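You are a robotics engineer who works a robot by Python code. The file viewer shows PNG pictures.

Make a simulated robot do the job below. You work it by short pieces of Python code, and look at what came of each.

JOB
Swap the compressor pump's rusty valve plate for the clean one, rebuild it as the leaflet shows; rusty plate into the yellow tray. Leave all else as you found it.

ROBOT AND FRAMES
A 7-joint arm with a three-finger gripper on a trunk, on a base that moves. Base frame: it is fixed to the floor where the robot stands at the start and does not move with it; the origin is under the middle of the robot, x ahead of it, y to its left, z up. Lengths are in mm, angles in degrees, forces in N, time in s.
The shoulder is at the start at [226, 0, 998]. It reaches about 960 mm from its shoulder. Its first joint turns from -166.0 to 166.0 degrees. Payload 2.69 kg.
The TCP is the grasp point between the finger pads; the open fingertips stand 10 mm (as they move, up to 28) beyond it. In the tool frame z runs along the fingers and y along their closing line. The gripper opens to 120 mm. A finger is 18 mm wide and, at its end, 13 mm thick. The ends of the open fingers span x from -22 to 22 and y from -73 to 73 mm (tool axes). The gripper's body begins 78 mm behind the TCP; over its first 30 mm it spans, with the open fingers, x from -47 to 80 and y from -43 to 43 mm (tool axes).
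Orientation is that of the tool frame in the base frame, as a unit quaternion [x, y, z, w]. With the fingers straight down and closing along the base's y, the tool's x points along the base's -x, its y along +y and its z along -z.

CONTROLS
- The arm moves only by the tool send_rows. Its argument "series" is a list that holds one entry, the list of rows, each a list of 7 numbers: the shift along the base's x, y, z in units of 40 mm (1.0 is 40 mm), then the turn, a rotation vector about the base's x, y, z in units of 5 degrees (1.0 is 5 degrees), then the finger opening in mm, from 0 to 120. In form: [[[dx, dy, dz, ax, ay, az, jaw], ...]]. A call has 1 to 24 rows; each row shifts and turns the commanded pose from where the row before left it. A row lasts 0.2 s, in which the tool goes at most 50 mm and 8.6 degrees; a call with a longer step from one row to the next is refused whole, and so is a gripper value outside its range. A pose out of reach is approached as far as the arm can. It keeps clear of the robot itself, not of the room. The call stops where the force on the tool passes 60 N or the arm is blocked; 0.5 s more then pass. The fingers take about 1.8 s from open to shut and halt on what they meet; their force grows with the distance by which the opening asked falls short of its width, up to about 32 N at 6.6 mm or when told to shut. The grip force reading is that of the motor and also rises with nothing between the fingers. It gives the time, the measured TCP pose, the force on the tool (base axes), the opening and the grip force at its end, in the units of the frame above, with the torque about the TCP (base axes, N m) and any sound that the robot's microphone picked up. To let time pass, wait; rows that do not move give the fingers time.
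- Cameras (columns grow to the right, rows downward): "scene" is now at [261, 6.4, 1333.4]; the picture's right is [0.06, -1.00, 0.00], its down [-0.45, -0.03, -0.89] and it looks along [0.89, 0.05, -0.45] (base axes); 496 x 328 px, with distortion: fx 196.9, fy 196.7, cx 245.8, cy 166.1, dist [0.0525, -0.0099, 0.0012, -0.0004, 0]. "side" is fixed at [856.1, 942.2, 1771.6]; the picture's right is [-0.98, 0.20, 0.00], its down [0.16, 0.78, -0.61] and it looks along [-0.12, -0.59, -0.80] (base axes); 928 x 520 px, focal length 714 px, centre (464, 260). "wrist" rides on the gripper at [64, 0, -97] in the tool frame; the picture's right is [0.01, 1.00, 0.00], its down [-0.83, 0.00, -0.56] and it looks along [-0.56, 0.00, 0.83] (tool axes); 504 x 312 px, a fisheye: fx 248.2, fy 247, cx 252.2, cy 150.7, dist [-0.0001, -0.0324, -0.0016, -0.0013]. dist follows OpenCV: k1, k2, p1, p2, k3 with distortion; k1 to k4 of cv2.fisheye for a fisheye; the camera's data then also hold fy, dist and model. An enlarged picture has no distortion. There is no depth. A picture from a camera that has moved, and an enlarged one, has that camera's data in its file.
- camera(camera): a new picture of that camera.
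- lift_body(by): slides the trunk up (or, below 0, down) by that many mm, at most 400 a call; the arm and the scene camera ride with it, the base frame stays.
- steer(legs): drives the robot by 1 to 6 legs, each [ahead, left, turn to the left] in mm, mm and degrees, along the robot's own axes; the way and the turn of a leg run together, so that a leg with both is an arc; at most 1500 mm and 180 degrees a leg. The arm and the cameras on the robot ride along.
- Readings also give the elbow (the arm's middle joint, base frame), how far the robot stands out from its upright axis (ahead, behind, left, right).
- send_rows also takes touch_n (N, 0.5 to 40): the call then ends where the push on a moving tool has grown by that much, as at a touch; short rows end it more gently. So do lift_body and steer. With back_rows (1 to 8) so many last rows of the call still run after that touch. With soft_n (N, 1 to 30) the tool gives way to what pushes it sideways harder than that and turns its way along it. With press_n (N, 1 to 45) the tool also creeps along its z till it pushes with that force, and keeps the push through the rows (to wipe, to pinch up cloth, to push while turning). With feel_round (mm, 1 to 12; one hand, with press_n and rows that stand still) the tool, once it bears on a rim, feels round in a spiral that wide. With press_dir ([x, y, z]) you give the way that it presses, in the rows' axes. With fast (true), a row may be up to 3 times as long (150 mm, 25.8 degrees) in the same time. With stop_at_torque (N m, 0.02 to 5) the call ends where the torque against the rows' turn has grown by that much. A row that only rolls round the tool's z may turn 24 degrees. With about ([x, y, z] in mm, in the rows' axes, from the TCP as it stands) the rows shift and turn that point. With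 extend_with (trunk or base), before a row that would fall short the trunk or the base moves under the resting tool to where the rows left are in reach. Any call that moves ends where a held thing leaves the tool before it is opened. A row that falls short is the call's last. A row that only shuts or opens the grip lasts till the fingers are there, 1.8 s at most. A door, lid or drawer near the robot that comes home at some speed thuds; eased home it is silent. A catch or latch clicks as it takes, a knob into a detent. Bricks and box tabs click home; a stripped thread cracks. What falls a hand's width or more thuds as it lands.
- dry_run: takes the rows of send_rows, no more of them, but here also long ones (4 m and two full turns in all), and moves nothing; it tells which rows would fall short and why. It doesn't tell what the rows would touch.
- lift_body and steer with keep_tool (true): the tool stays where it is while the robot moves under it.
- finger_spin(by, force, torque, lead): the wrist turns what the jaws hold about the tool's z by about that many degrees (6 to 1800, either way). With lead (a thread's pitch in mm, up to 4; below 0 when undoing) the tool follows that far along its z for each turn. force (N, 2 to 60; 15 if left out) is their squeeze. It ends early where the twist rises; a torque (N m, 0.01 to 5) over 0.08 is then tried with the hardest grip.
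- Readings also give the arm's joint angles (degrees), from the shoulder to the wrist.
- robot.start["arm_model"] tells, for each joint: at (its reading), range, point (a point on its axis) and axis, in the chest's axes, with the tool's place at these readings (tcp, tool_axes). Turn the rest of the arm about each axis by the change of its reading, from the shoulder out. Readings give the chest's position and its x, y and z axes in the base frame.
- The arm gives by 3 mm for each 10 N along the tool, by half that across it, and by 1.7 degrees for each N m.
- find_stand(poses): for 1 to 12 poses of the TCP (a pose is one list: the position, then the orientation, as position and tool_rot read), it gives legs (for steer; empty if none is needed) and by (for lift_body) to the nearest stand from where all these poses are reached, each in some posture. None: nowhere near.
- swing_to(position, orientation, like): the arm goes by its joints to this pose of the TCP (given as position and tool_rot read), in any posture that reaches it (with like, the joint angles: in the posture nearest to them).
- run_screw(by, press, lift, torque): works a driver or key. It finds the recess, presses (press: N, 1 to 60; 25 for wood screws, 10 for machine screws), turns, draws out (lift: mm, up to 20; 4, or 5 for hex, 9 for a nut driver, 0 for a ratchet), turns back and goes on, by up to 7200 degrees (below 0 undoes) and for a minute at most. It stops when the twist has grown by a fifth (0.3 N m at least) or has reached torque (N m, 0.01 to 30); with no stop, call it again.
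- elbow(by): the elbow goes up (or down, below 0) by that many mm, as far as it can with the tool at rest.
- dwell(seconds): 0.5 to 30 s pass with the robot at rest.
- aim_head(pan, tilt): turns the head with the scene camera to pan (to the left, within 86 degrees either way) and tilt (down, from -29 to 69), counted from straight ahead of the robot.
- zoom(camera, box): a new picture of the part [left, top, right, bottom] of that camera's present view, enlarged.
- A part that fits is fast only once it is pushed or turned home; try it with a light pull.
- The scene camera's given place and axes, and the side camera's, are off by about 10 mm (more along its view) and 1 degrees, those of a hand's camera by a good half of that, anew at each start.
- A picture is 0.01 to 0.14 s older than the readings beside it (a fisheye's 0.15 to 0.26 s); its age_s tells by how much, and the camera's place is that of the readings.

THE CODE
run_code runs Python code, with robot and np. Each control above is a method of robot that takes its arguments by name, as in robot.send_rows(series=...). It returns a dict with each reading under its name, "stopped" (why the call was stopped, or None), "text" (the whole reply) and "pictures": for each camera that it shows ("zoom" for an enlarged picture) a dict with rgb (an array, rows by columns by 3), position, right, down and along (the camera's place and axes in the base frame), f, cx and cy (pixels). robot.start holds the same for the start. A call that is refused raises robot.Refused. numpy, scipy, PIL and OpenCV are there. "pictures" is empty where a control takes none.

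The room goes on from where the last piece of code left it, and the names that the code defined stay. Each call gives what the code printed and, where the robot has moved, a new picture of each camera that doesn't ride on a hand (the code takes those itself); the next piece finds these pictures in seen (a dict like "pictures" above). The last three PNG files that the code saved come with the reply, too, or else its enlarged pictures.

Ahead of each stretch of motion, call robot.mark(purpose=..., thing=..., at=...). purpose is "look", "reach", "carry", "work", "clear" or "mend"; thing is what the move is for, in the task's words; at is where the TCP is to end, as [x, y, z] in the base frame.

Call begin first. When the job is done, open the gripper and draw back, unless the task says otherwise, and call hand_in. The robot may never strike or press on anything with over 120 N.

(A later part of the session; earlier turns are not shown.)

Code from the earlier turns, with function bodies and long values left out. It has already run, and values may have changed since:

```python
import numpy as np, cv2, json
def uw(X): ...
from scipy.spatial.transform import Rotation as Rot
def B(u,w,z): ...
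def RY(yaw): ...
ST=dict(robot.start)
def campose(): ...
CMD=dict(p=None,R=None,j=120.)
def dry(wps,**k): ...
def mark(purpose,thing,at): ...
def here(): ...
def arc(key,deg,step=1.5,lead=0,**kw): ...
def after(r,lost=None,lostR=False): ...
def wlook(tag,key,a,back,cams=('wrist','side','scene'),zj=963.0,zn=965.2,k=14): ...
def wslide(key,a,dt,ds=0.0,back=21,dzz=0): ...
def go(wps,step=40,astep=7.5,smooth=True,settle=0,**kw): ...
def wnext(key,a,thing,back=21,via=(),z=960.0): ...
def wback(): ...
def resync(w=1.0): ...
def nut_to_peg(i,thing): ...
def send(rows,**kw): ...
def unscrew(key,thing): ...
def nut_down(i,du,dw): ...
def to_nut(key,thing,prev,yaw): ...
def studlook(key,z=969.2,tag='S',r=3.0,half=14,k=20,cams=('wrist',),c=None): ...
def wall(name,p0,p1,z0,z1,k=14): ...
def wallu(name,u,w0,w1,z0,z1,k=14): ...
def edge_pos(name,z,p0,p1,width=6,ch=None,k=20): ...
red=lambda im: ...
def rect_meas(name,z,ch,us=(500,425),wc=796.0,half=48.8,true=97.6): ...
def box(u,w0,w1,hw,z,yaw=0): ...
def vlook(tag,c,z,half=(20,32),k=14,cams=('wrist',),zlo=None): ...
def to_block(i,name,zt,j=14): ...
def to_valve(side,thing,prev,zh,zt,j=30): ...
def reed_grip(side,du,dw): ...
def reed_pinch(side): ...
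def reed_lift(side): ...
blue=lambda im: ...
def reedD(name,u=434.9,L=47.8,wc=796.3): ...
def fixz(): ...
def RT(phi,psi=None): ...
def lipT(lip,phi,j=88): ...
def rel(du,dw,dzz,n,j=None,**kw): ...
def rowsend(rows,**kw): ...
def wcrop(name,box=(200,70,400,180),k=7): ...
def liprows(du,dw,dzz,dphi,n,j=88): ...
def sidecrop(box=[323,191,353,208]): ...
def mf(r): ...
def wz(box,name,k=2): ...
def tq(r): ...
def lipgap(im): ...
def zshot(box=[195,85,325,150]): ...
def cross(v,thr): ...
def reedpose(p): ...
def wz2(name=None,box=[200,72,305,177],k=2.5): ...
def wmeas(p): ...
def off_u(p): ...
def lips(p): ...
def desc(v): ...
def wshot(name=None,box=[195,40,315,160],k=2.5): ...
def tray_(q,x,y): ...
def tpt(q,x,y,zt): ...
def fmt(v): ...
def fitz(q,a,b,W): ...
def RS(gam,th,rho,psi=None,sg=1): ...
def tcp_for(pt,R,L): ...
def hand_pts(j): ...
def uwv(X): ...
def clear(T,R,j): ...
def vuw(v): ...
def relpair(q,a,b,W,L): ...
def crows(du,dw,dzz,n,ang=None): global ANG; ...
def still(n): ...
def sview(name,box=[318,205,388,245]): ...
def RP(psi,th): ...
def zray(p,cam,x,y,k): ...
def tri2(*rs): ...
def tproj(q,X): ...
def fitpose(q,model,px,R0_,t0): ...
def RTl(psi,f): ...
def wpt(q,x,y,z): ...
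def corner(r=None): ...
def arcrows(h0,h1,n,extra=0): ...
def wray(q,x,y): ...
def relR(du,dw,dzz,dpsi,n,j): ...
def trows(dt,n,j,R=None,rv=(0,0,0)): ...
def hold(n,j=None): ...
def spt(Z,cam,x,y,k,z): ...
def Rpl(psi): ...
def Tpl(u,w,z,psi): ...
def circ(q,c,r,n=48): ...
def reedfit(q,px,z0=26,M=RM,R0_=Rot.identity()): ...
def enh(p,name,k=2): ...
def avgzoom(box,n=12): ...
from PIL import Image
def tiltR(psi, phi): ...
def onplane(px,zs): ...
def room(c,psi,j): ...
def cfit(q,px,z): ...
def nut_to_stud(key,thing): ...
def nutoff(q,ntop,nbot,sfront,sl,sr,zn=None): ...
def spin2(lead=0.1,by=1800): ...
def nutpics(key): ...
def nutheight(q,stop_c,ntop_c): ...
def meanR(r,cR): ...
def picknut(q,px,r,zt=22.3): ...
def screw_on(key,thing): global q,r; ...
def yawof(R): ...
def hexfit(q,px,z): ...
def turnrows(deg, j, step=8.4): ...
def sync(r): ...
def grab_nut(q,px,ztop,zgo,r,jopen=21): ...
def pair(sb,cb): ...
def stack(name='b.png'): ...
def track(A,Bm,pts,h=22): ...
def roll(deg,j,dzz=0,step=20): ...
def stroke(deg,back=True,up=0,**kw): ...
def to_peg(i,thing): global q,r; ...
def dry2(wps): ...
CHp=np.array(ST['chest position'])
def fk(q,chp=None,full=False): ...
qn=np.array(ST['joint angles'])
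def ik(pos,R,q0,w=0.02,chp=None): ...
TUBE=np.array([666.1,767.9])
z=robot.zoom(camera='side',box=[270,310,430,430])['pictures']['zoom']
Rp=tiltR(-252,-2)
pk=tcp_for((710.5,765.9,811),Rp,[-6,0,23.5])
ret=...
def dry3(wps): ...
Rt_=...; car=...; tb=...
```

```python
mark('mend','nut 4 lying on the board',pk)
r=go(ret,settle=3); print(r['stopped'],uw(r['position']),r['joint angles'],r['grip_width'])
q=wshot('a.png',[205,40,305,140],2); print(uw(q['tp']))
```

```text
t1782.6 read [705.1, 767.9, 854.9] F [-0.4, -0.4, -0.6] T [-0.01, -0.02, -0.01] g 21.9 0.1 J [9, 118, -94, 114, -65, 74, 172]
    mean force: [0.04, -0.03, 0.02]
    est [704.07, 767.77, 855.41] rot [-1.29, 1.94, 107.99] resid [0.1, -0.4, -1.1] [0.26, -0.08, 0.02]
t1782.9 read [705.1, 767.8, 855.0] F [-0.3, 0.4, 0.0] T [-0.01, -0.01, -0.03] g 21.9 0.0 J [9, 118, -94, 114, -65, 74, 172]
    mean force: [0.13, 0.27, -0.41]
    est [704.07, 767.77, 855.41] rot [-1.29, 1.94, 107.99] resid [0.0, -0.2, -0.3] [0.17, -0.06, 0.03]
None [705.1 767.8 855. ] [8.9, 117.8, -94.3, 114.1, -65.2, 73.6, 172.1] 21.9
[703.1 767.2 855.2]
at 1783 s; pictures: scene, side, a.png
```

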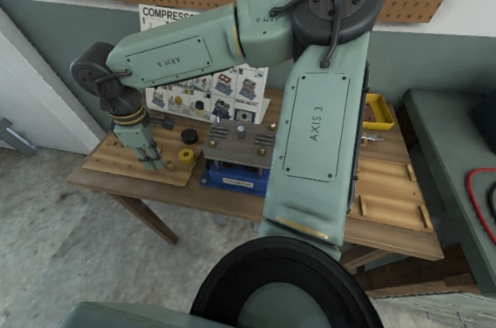

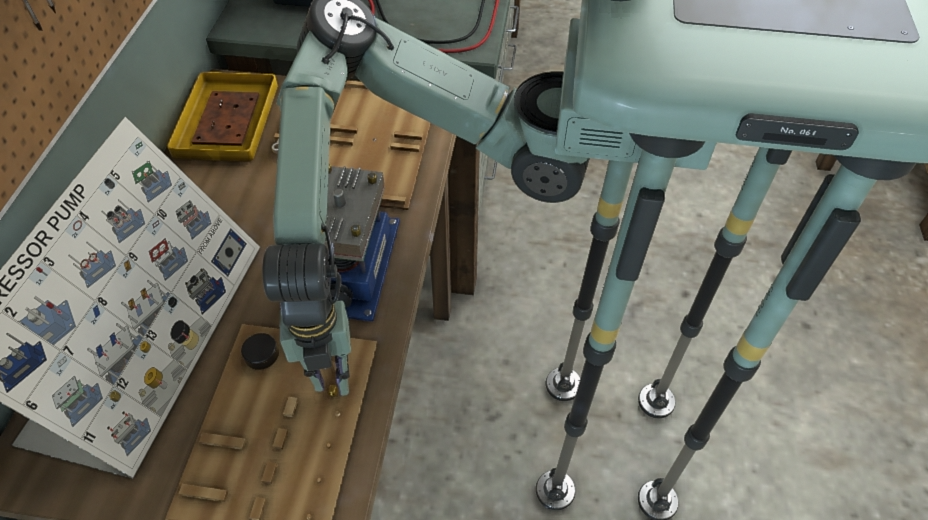

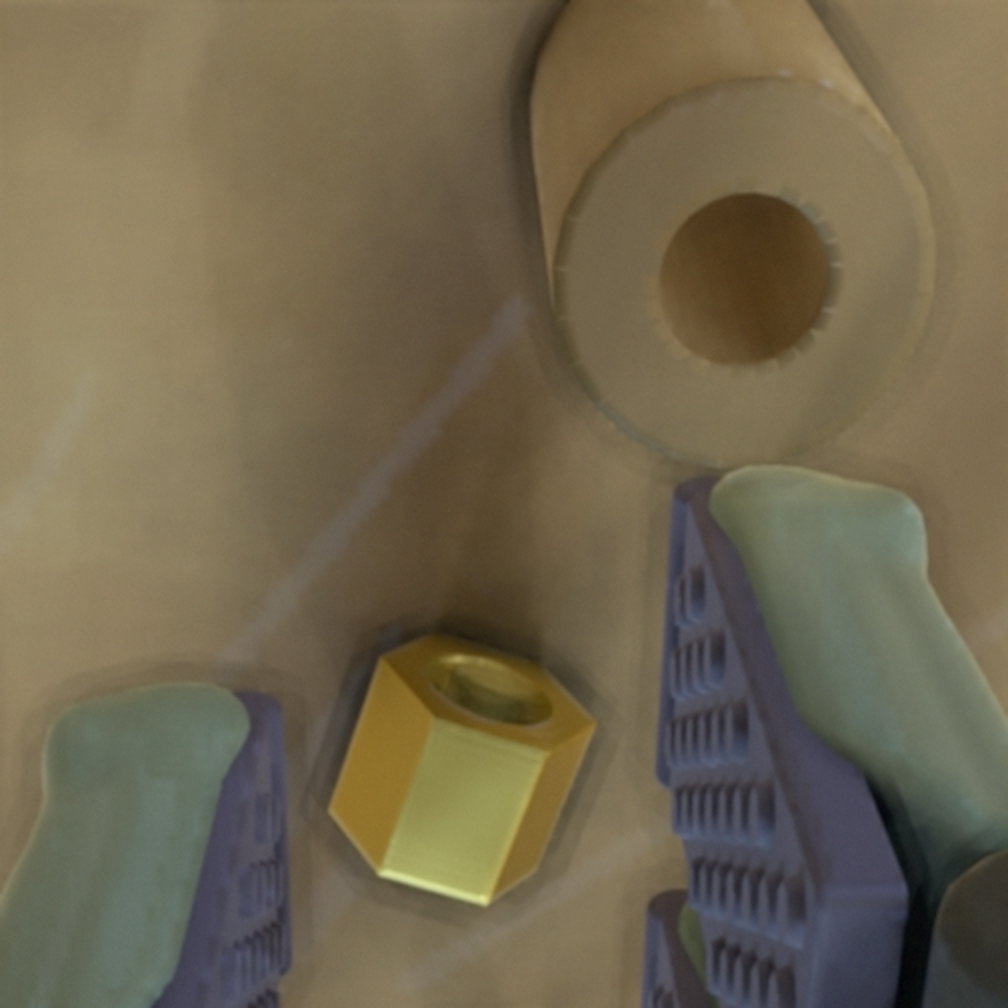

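```python
T=np.array([wpt(q,*p,817.5) for p in [(436,718),(547,752),(487,905),(377,873)]]); print(T.round(2))
S=np.array([wpt(q,*p,811) for p in [(383,657),(597,722),(330,808)]]); print(S.round(2))
print('len',np.linalg.norm(T[0]-T[3]),np.linalg.norm(T[1]-T[2]),'w',np.linalg.norm(T[0]-T[1]),np.linalg.norm(T[2]-T[3]),'ac',np.linalg.norm(S[0]-S[1]))
ax=(T[0]-T[3])+(T[1]-T[2]); ax/=np.linalg.norm(ax); print(ax, T.mean(0))
e=(S[1]-S[0]); e/=np.linalg.norm(e); print('perp',e)
for ps in (-252,-265,-270,-235): print(ps,vuw(RY(ps).apply([1,0,0])).round(3))
tp=np.array([wpt(q,*p,838.8) for p in [(555,290),(750,77),(933,245),(600,405),(620,135),(880,125)]])[:,:2]
A=np.c_[2*tp,np.ones(len(tp))]; s=np.linalg.lstsq(A,(tp**2).sum(1),rcond=None)[0]; print(s[:2],np.sqrt(s[2]+s[:2]@s[:2]))
print(ST['joints allow a turn about the tool\'s z of'])
```

```text
[[702.3 769.5 817.5]
 [702.3 762.  817.5]
 [714.2 762.  817.5]
 [714.2 769.7 817.5]]
[[702.2 773.1 811. ]
 [702.3 758.2 811. ]
 [714.  773.2 811. ]]
len 11.907824865302524 11.916994660766449 w 7.449875014686991 7.683184540983048 ac 14.8542301666922
[-1. -0.  0.] [708.2 765.8 817.5]
perp [ 0. -1.  0.]
-252 [-1.   0.3  0. ]
-265 [-1.   0.1  0. ]
-270 [-1.  0.  0.]
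-235 [-0.8  0.6  0. ]
[666.2 766.1] 8.816942764099753
[0.0, -350.0]
at 1783 s; pictures: none, as the robot has not moved
```

```python
print(np.round(ax,3)); TUBE=np.array([666.2,766.6])
for p0 in (-270,-266,-262):
    Rp=tiltR(p0,-2); pk=tcp_for((708.2,765.8,811),Rp,[-6,0,23.5])
    Rt_=tiltR(-215,82); tb=tcp_for((TUBE[0]-1.7,TUBE[1]-1.2,838.8+6.8),Rt_,[-6,0,23.5])
    car=[((pk[0],pk[1],845),Rp),(pk,Rp),((pk[0],pk[1],862),Rp),((698,764,884),tiltR(-238,22)),((tb[0]+6,tb[1]+4,tb[2]+20),tiltR(-217,60)),((tb[0],tb[1],tb[2]+8),tiltR(-215,76)),(tb,Rt_)]
    print(p0,np.round(pk,1),np.round(tb,1),dry3(car))
```

```text
[-1. -0.  0.]
-270 [701.4 765.8 834.3] [677.4 747.  854.8] would fall short: row 1, 2, 3, 4 (row 1: joint 2, 7 at its end (1 is at the shoulder); short by 9.0 mm and 15.0 degrees; another posture of the arm re
-266 [701.4 766.3 834.3] [677.4 747.  854.8] would fall short: row 1, 2, 3, 4 (row 1: joint 2, 7 at its end (1 is at the shoulder); short by 8.0 mm and 11.0 degrees; another posture of the arm re
-262 [701.4 766.7 834.3] [677.4 747.  854.8] would fall short: row 1, 2, 3, 4 (row 1: joint 2, 7 at its end (1 is at the shoulder); short by 7.0 mm and 7.0 degrees; another posture of the arm rea
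at 1783 s; pictures: scene, side
```

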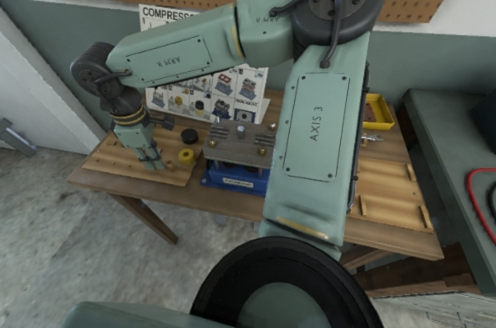

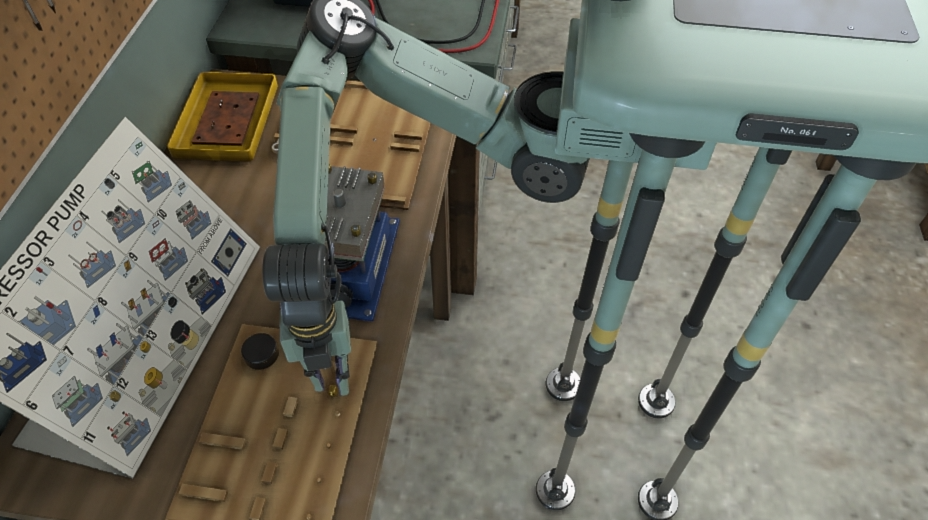

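```python
Rm=meanR(r,q['tR']); ct=q['tR'].inv().apply(B(708.25,765.8,811)-q['tp']); print('nut in tool',ct.round(2))
Rp=tiltR(-251.5,-2); d=Rm.apply(ct)-Rp.apply([-6.3,0,23.5]); rv=(Rp*Rm.inv()).as_rotvec(degrees=True); print(vuw(d).round(2),rv.round(2))
d1=d+np.array([0,0,7.]); rows=[[*map(float,d1/80),*map(float,rv/10),22.]]*2+rel(0,0,-8,4,22)
t=robot.dry_run(series=[[[float(x) for x in w] for w in rows]])['text']; print(t)
if t.startswith('every'):
    r=rowsend([[float(x) for x in w] for w in rows],touch_n=2.5); CMD['R']=Rp
    r=rowsend(rel(0,0,0.4,1,22)+hold(2,22))
    q=wshot('a.png',[210,60,300,150],2); print(uw(q['tp']),r['joint angles'])
```

```text
nut in tool [-3.8 -0.5 44.3]
[ -1.6   0.9 -20.9] [ 0.  -0.3  0.5]
every row is in reach
t 1785.0 [704.1 767.6 834.3] F(u,w,z) [-0.9 -0.1  0.4] T [-0.02, 0.0, 0.02] g 21.9 0.1 stopped in row 6: the force on the tool changed by as much as was asked; the commanded pose now lies on the row's line, as far along as the tool got
t 1785.6 [704.1 767.6 834.4] F(u,w,z) [0.2 0.7 0.8] T [0.03, 0.03, 0.0] g 21.9 0.0 None
[702.6 768.4 835.7] [8.2, 117.7, -97.3, 115.2, -67.0, 70.6, 172.4]
at 1786 s; pictures: scene, side, a.png
```

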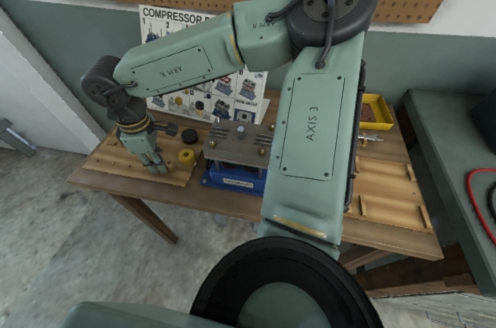

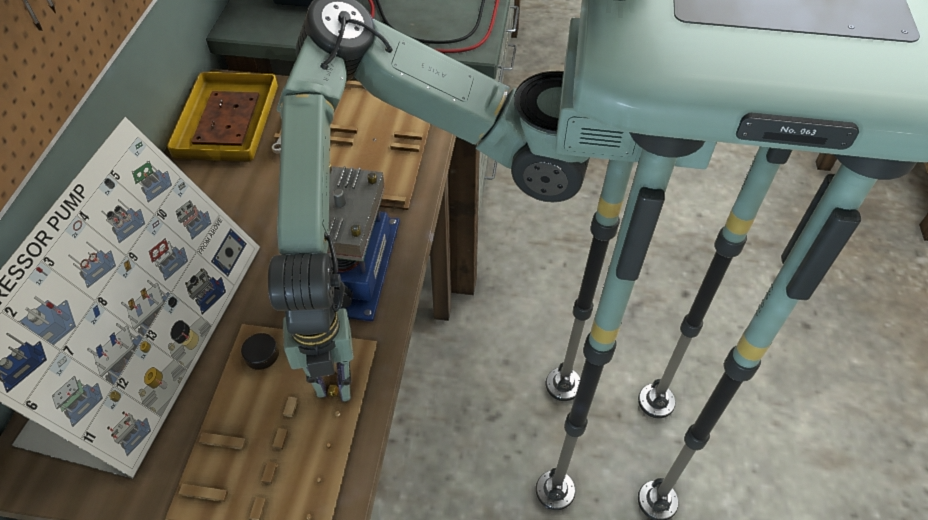

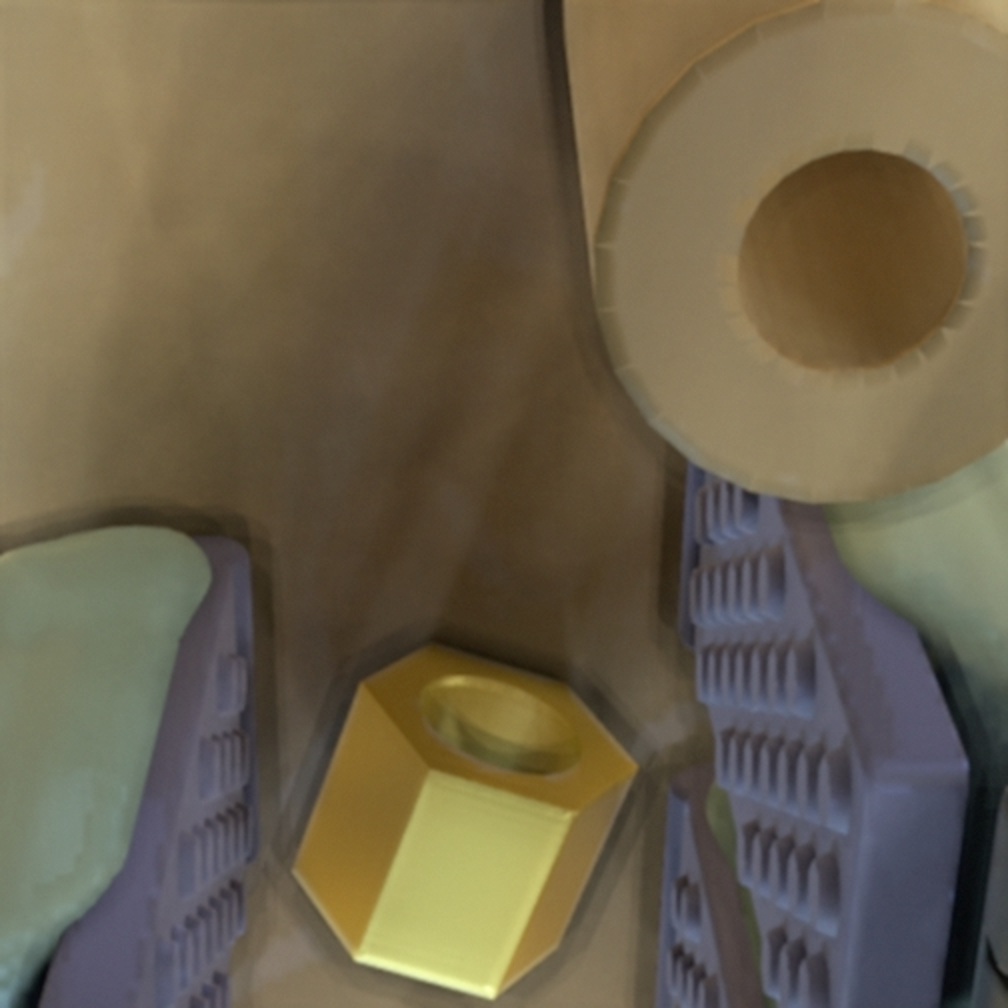

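```python
print([tpt(q,*p,23.7).round(1) for p in [(361,683),(638,765),(293,868)]])
r=rowsend(hold(1,17)+hold(1,12)+hold(3,12))
q=wshot('a.png',[210,70,300,160],2)
```

```text
[array([ 2.9, -5.3, 23.7]), array([-1.7,  8.8, 23.7]), array([-7.9, -9.1, 23.7])]
t 1787.2 [704.1 767.6 834.3] F(u,w,z) [ 0.6 -0.2 -0.2] T [-0.02, -0.01, 0.02] g 15.0 9.0 None
at 1787 s; pictures: scene, side, a.png
```

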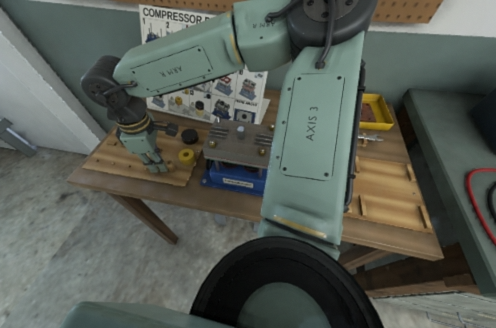

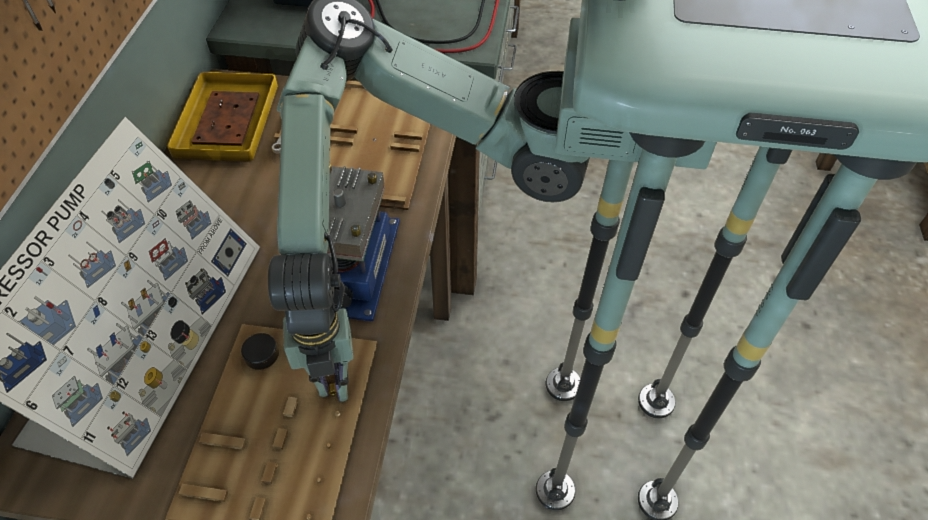

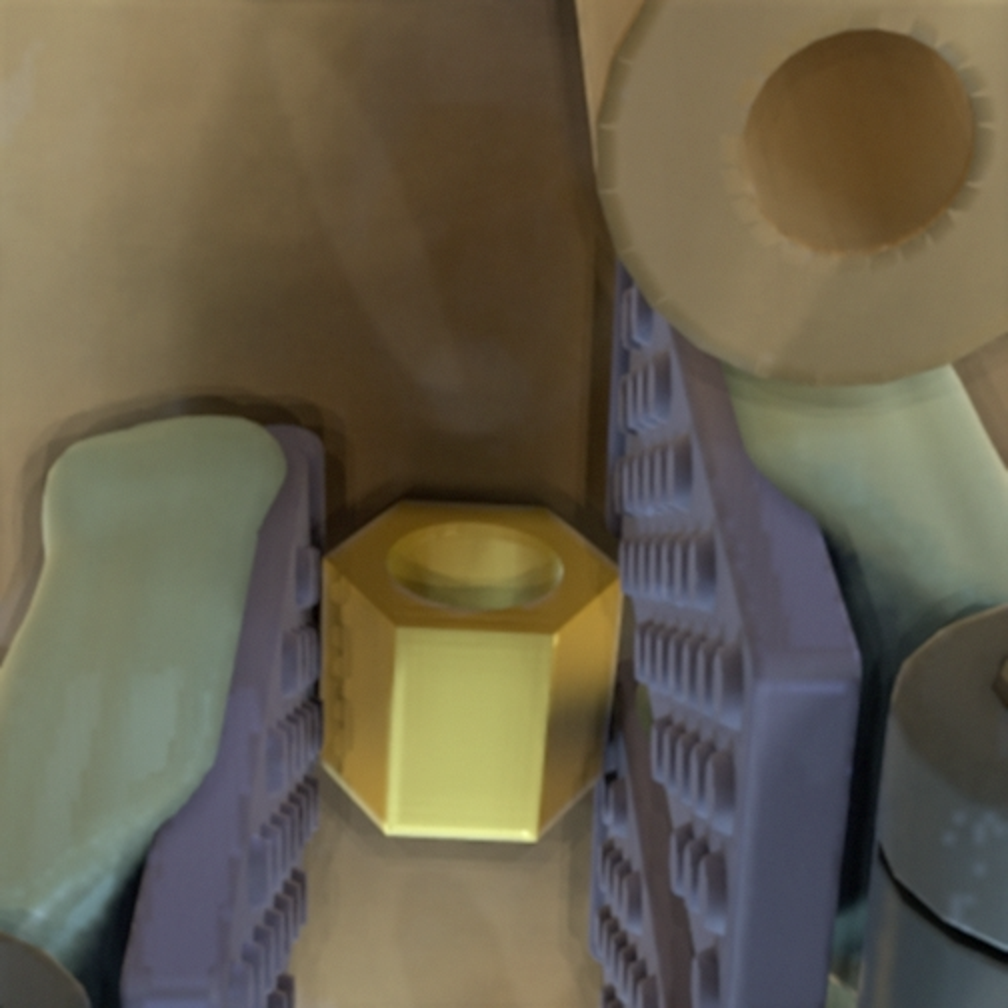

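```python
print([tpt(q,*p,23.7).round(1) for p in [(323,560),(620,575),(322,765)]])
print([tpt(q,*p,17.2).round(1) for p in [(397,630),(556,633),(386,835),(537,840)]])
print([tpt(q,*p,30.2).round(1) for p in [(398,502),(543,506)]])
```

```text
[array([ 3.4, -7.1, 23.7]), array([ 2.7,  7.6, 23.7]), array([-8.3, -7.4, 23.7])]
[array([ 3. , -3.4, 17.2]), array([ 2.9,  4.2, 17.2]), array([-8.5, -4. , 17.2]), array([-8.8,  3.5, 17.2])]
[array([ 3.5, -3.5, 30.2]), array([ 3.3,  3.9, 30.2])]
at 1787 s; pictures: none, as the robot has not moved
```

```python
LN=np.array([-2.8,0.2,23.7]); rt=np.array([-0.82,-0.57])
def nw(pt,R,st=12): return (tcp_for(pt,R,LN),R,0,st)
hv=TUBE+4.5*rt
car=[nw((700,765,862),tiltR(-240,18)),nw((672,764,868),tiltR(-220,50)),nw((hv[0]-1,hv[1]-.5,863),tiltR(-215,68)),nw((hv[0],hv[1],851),tiltR(-215,80),6)]
fin=nw((*(TUBE+1.8*rt),844.5),tiltR(-215,82))
h=here(); t=dry3([((h[0],h[1],858),Rp)]+car+[fin]); print(t)
if t.startswith('every'):
    mark('mend','nut 4, to be stood upright on the wooden tube',fin[0])
    r=rowsend(hold(2,0)+rel(0,0,3,2,0)+rel(0,0,20,4,0)+hold(2,0))
    q=wshot('a.png',[210,70,300,160],2)
```

```text
would fall short: row 5 (row 5: joint 2, 6 at its end (1 is at the shoulder); short by 12.0 mm and 12.0 degrees; another posture of the arm reaches th
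at 1787 s; pictures: scene, side
```

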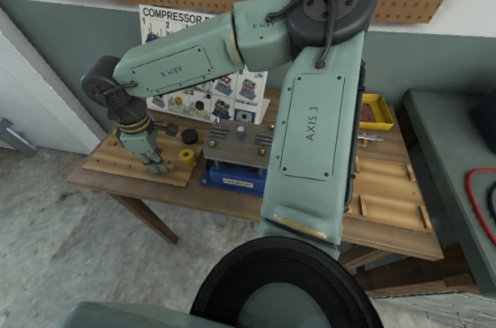

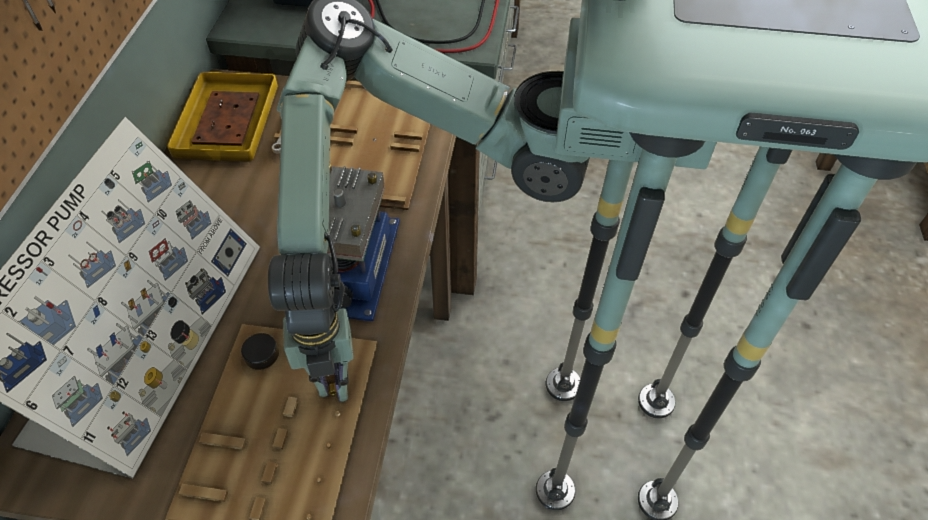

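```python
def fine(wps,n_each):
    out=[]; P0,R0_=np.array(wps[0][0]),wps[0][1]
    out.append(wps[0])
    for w,n in zip(wps[1:],n_each):
        P1,R1=np.array(w[0]),w[1]; rv=(R1*R0_.inv()).as_rotvec()
        for i in range(1,n+1): out.append((tuple(P0+(P1-P0)*i/n),Rot.from_rotvec(rv*i/n)*R0_))
        P0,R0_=P1,R1
    return out
for ps in (-205,-215,-225):
  for ph in (76,79,82):
    rt=vuw(tiltR(ps,ph).apply([0,1,0]))[:2]; hv=TUBE+4.5*rt
    car=[nw((700,765,862),tiltR(-240,18)),nw((672,764,868),tiltR(ps-5,48)),nw((hv[0]-1,hv[1]-.5,863),tiltR(ps,ph-14)),nw((hv[0],hv[1],851),tiltR(ps,ph-2),6)]
    fin=nw((*(TUBE+1.8*rt),844.5),tiltR(ps,ph))
    print(ps,ph,dry3(fine([((h[0],h[1],858),Rp)]+car+[fin],[3,5,5,6,3])))
```

```text
-205 76 every row is in reach
-205 79 every row is in reach
-205 82 every row is in reach
-215 76 every row is in reach
-215 79 every row is in reach
-215 82 every row is in reach
-225 76 every row is in reach
-225 79 every row is in reach
-225 82 would fall short: row 14 (row 14: joint 2, 6 at its end (1 is at the shoulder); short by 2.0 mm and 4.0 degrees; another posture of the arm reaches th
at 1787 s; pictures: scene, side
```

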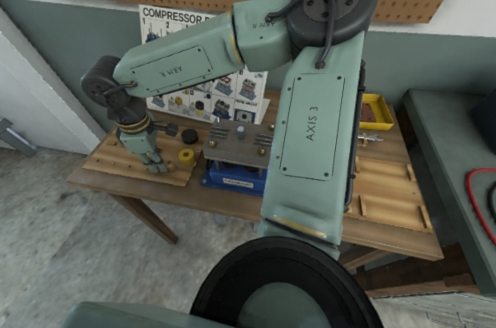

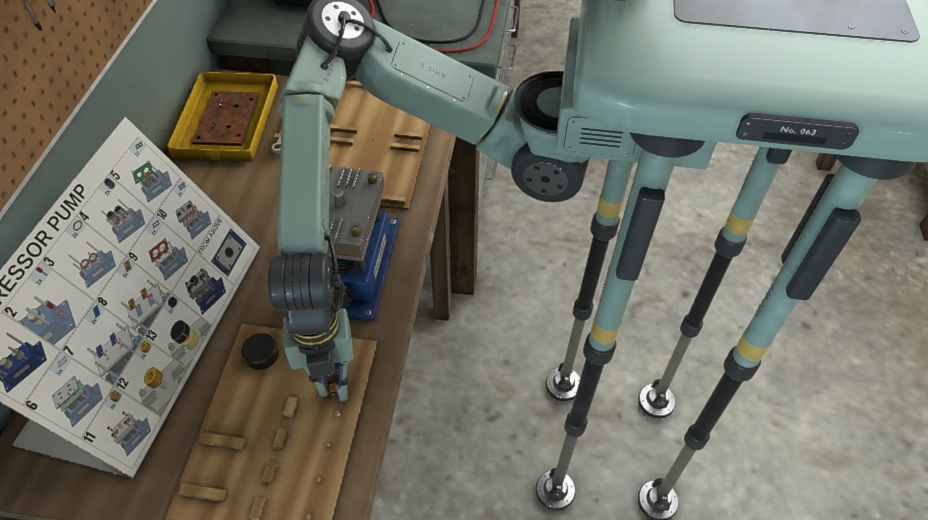

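```python
ps,ph=-210,81
rt=vuw(tiltR(ps,ph).apply([0,1,0]))[:2]; hv=TUBE+4.5*rt
car=[nw((700,765,862),tiltR(-240,18)),nw((672,764,868),tiltR(ps-6,48)),nw((hv[0]-1,hv[1]-.5,863),tiltR(ps,ph-14)),nw((hv[0],hv[1],851),tiltR(ps,ph-2),3)]
fin=nw((*(TUBE+1.8*rt),844.5),tiltR(ps,ph))
mark('mend','nut 4, to be stood upright on the wooden tube',fin[0])
r=rowsend(hold(2,0)+rel(0,0,3,2,0)+rel(0,0,20,4,0)+hold(2,0))
q=wshot('a.png',[210,70,300,160],2)
```

```text
t 1789.6 [701.8 768.2 858.9] F(u,w,z) [-0.3  0.2  0. ] T [0.02, 0.02, 0.01] g 15.0 29.6 None
at 1790 s; pictures: scene, side, a.png
```

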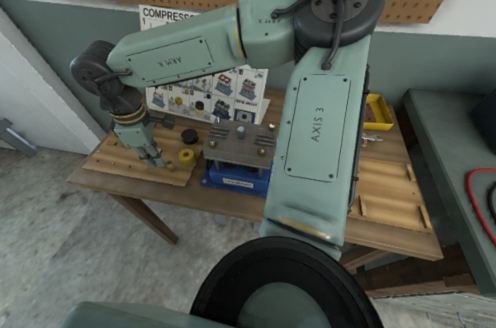

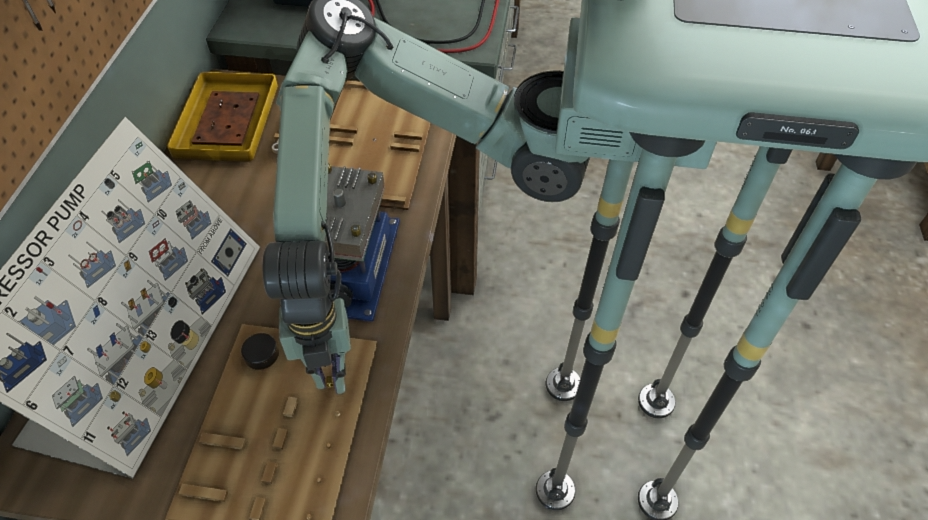

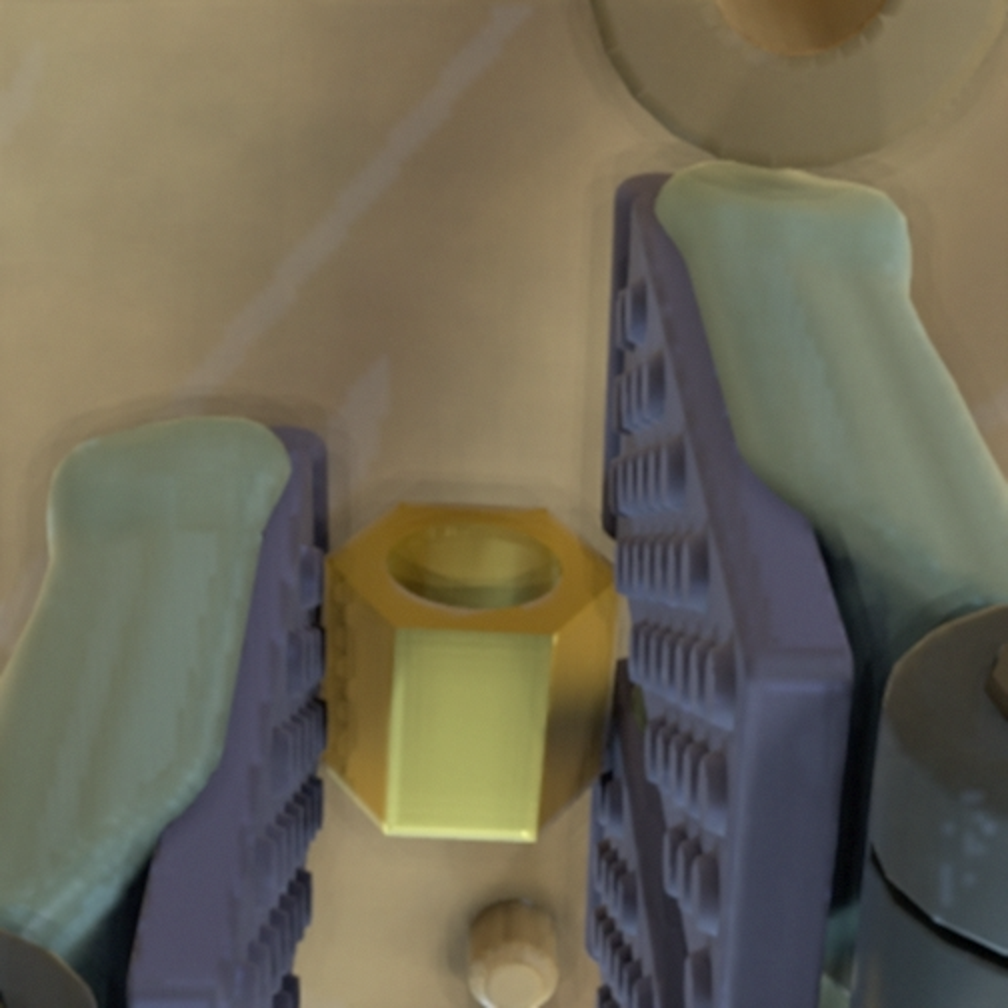

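```python
CMD['j']=0; CMD['p']=(CMD['p']+campose()[0])/2
r=go(car[:3],astep=5,settle=2); print(r['stopped'],uw(r['position']),r['joint angles'],r['grip_width'])
q=wshot('a.png',[200,80,310,190],2); print(uw(q['tp']),np.round(car[2][0],1))
sview('b.png',[300,325,380,375])
```

```text
t1794.1 read [672.3, 747.3, 874.6] F [0.2, 0.3, -0.3] T [-0.03, -0.01, 0.0] g 15.0 29.7 J [-32, 124, -121, 119, -86, 115, 166]
    mean force: [-0.4, -0.22, 0.0]
    est [672.09, 746.42, 874.83] rot [22.51, -84.68, 127.9] resid [0.5, 0.8, -0.0] [-0.16, 0.4, 0.15]
None [672.3 747.3 874.6] [-32.1, 123.5, -120.6, 119.1, -86.1, 115.2, 166.2] 15.0
[672.3 746.3 875. ] [671.8 746.  874.8]
at 1794 s; pictures: scene, side, a.png, b.png
```

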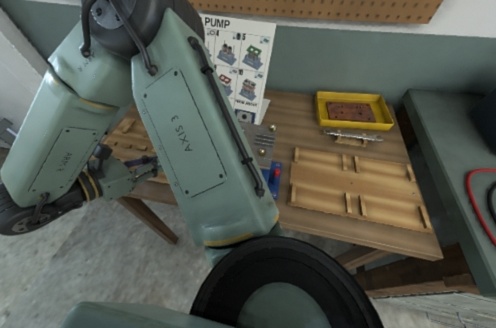

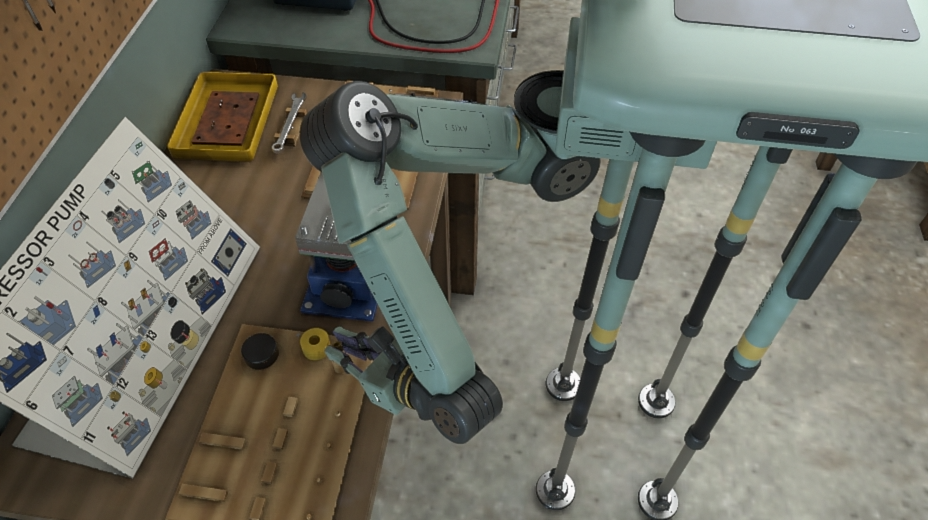

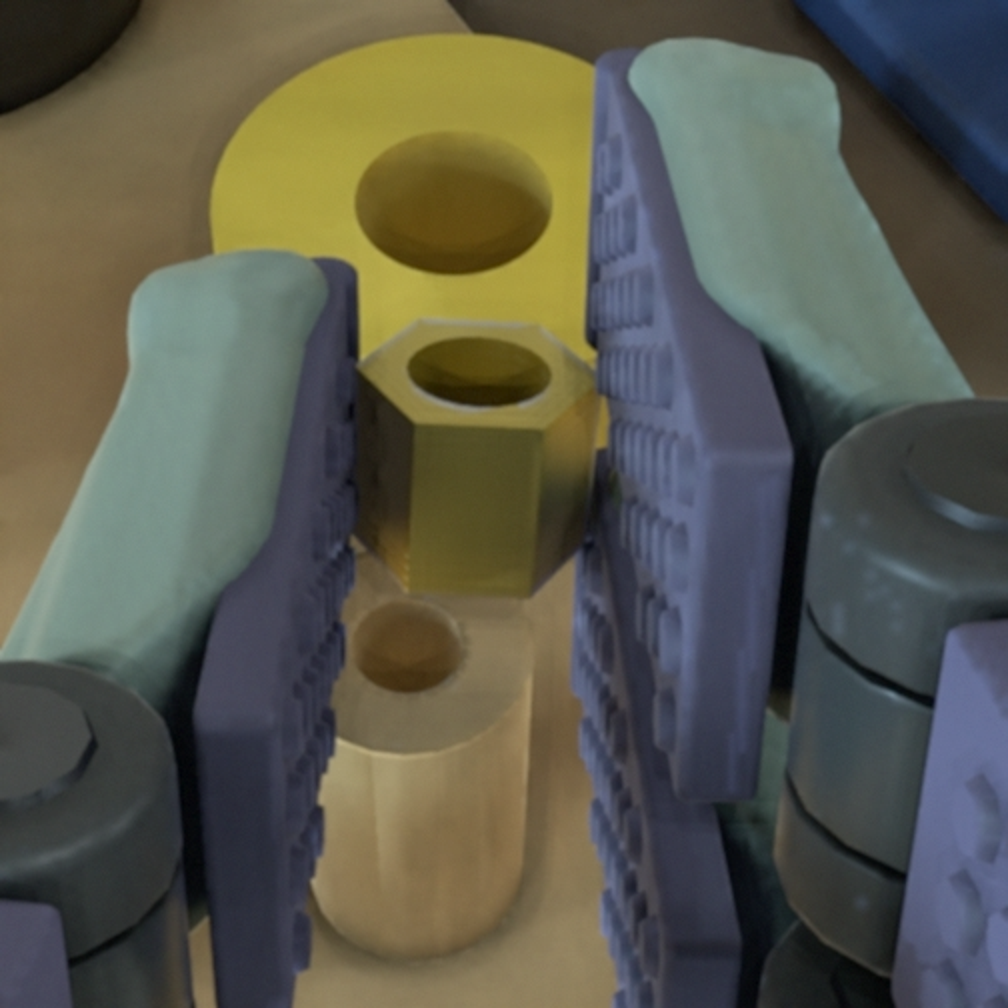

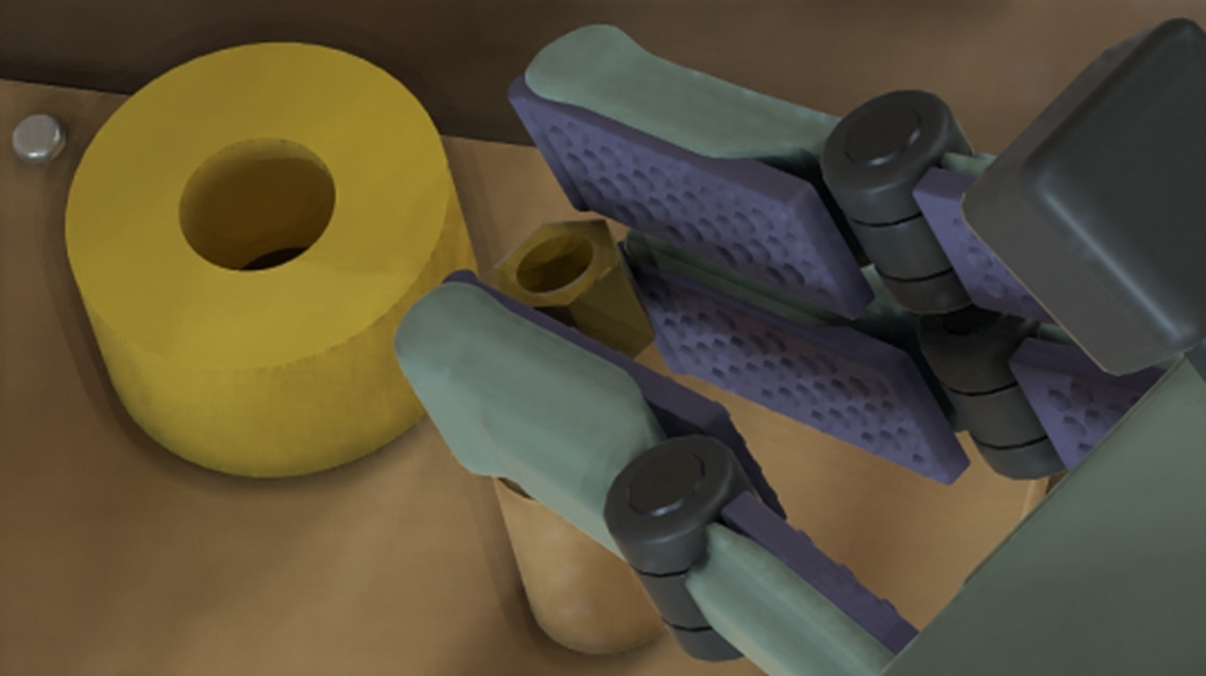

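```python
c=wpt(q,408,646,838.8); e=wpt(q,533,640,838.8); f_=wpt(q,405,756,838.8); print(c.round(2),np.linalg.norm(e-c).round(2),np.linalg.norm(f_-c).round(2))
print('nut by camera',uw(q['tp']+q['tR'].apply(LN)).round(2), 'cmd', uw(CMD['p']+CMD['R'].apply(LN)).round(2))
off=uw(CMD['p']+CMD['R'].apply(LN))-uw(q['tp']+q['tR'].apply(LN)); TB=c[:2]+off[:2]; print(TB)
hv=TB+2.6*rt
w1=nw((hv[0],hv[1],857),tiltR(ps,75),3); w2=nw((hv[0],hv[1],850),tiltR(ps,80.5),2.5)
dry([w1,w2],astep=3)
```

```text
[665.  768.3 838.8] 8.96 9.07
nut by camera [661.9 764.1 863.2] cmd [661.6 764.3 863. ]
[664.7 768.4]
10 every row is in reach
at 1794 s; pictures: scene, side
```

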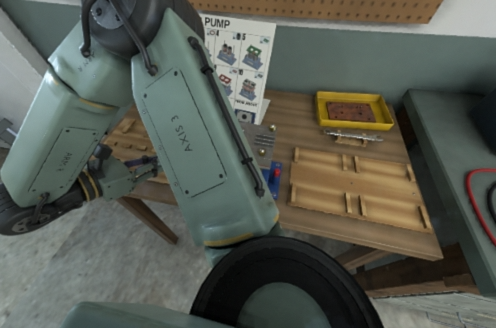

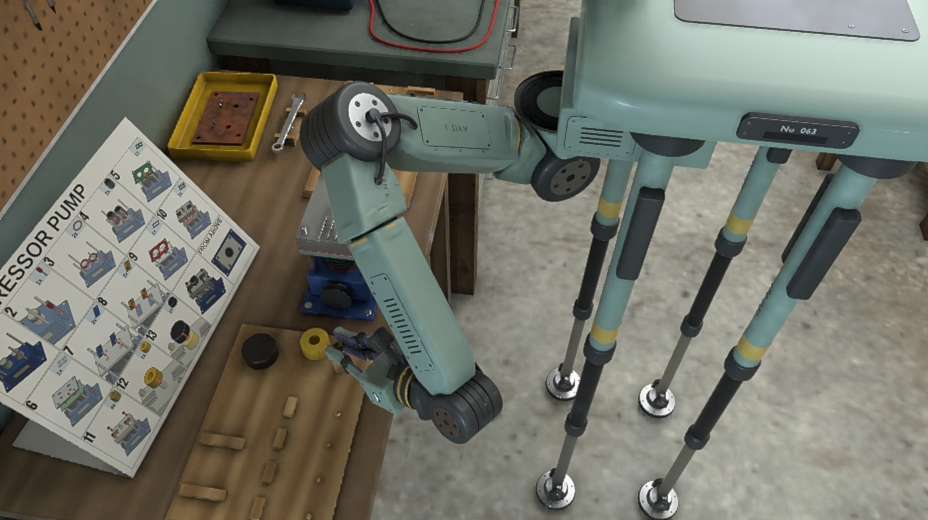

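```python
TB=np.array([665.1,767.7]); hv=TB+3.3*rt
w1=nw((hv[0],hv[1],857),tiltR(ps,75),3); w2=nw((hv[0],hv[1],849.5),tiltR(ps,80.5),2.5)
r=go([w1,w2],astep=3,settle=2,touch_n=3); print(r['stopped'],uw(r['position']),r['joint angles'],r['grip_width'])
q=wshot('a.png',[210,90,300,180],2); print('nut by camera',uw(q['tp']+q['tR'].apply(LN)).round(2))
sview('b.png',[310,330,370,368])
```

```text
t1796.7 read [677.7, 746.7, 856.7] F [0.2, 0.0, 0.8] T [-0.0, -0.01, 0.01] g 15.0 29.1 J [-45, 124, -137, 116, -84, 115, 170]
    mean force: [-0.21, 0.31, -0.27]
    est [674.96, 746.3, 856.47] rot [26.65, -99.56, 118.62] resid [2.6, -0.0, 0.7] [1.83, 1.11, 0.09]
None [677.7 746.7 856.7] [-45.4, 123.5, -136.6, 115.6, -84.4, 115.2, 169.6] 15.0
nut by camera [663.7 765.4 849.5]
at 1797 s; pictures: scene, side, a.png, b.png
```

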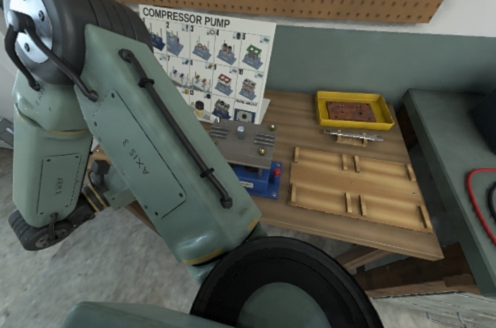

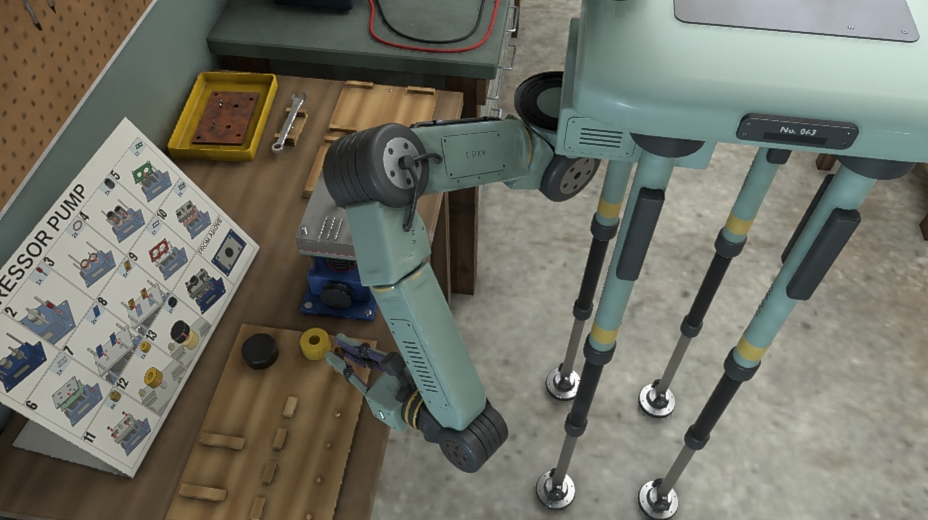

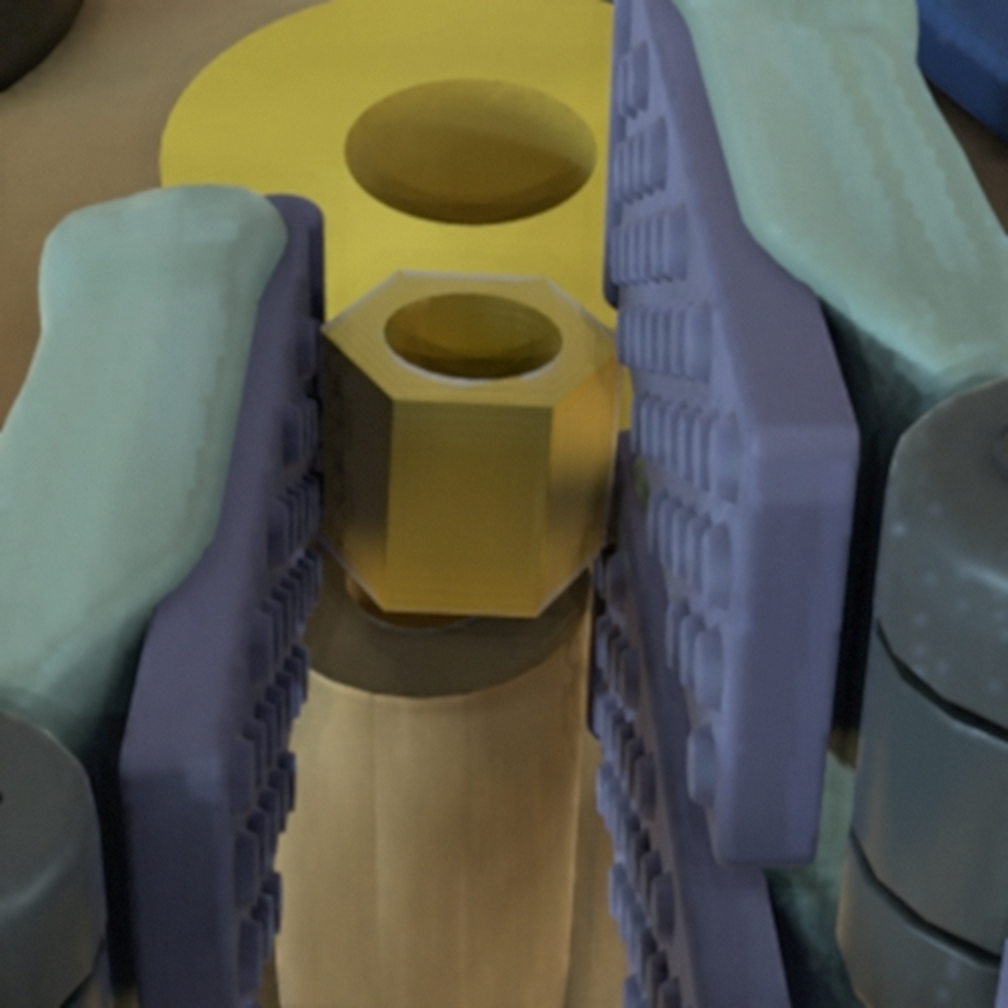

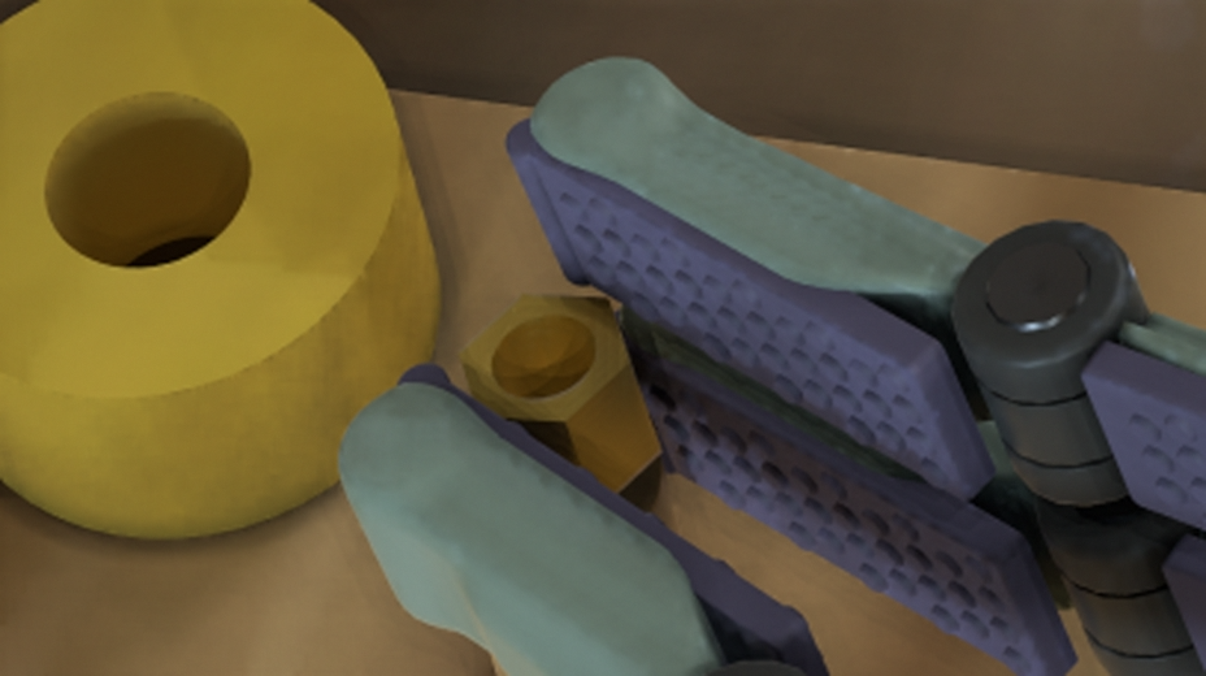

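```python
for zz in (837.8,838.8,839.8):
    P=np.array([wpt(q,*p,zz) for p in [(425,697),(312,667),(360,690),(500,686),(560,650),(589,585)]])[:,:2]
    A=np.c_[2*P,np.ones(len(P))]; s=np.linalg.lstsq(A,(P**2).sum(1),rcond=None)[0]; cc=s[:2]
    n_=uw(q['tp']+q['tR'].apply(LN)); fw=np.array([rt[1],-rt[0]])
    print(zz,cc.round(2),np.sqrt(s[2]+cc@cc).round(2),'nut right of tube',((n_[:2]-cc)@rt).round(2),'ahead',((n_[:2]-cc)@fw).round(2),fw)
print('nut axis',vuw(q['tR'].apply(Rot.from_rotvec([0,2,0],degrees=True).apply([1,0,0]))).round(3),vuw(q['tR'].apply([1,0,0])).round(3))
```

```text
837.8 [664.5 768.6] 8.77 nut right of tube 2.27 ahead -2.41 [-0.5  0.9]
838.8 [665.  767.7] 8.69 nut right of tube 2.26 ahead -1.37 [-0.5  0.9]
839.8 [665.5 766.8] 8.6 nut right of tube 2.26 ahead -0.32 [-0.5  0.9]
nut axis [-0.1  0.1  1. ] [-0.1  0.2  1. ]
at 1797 s; pictures: none, as the robot has not moved
```

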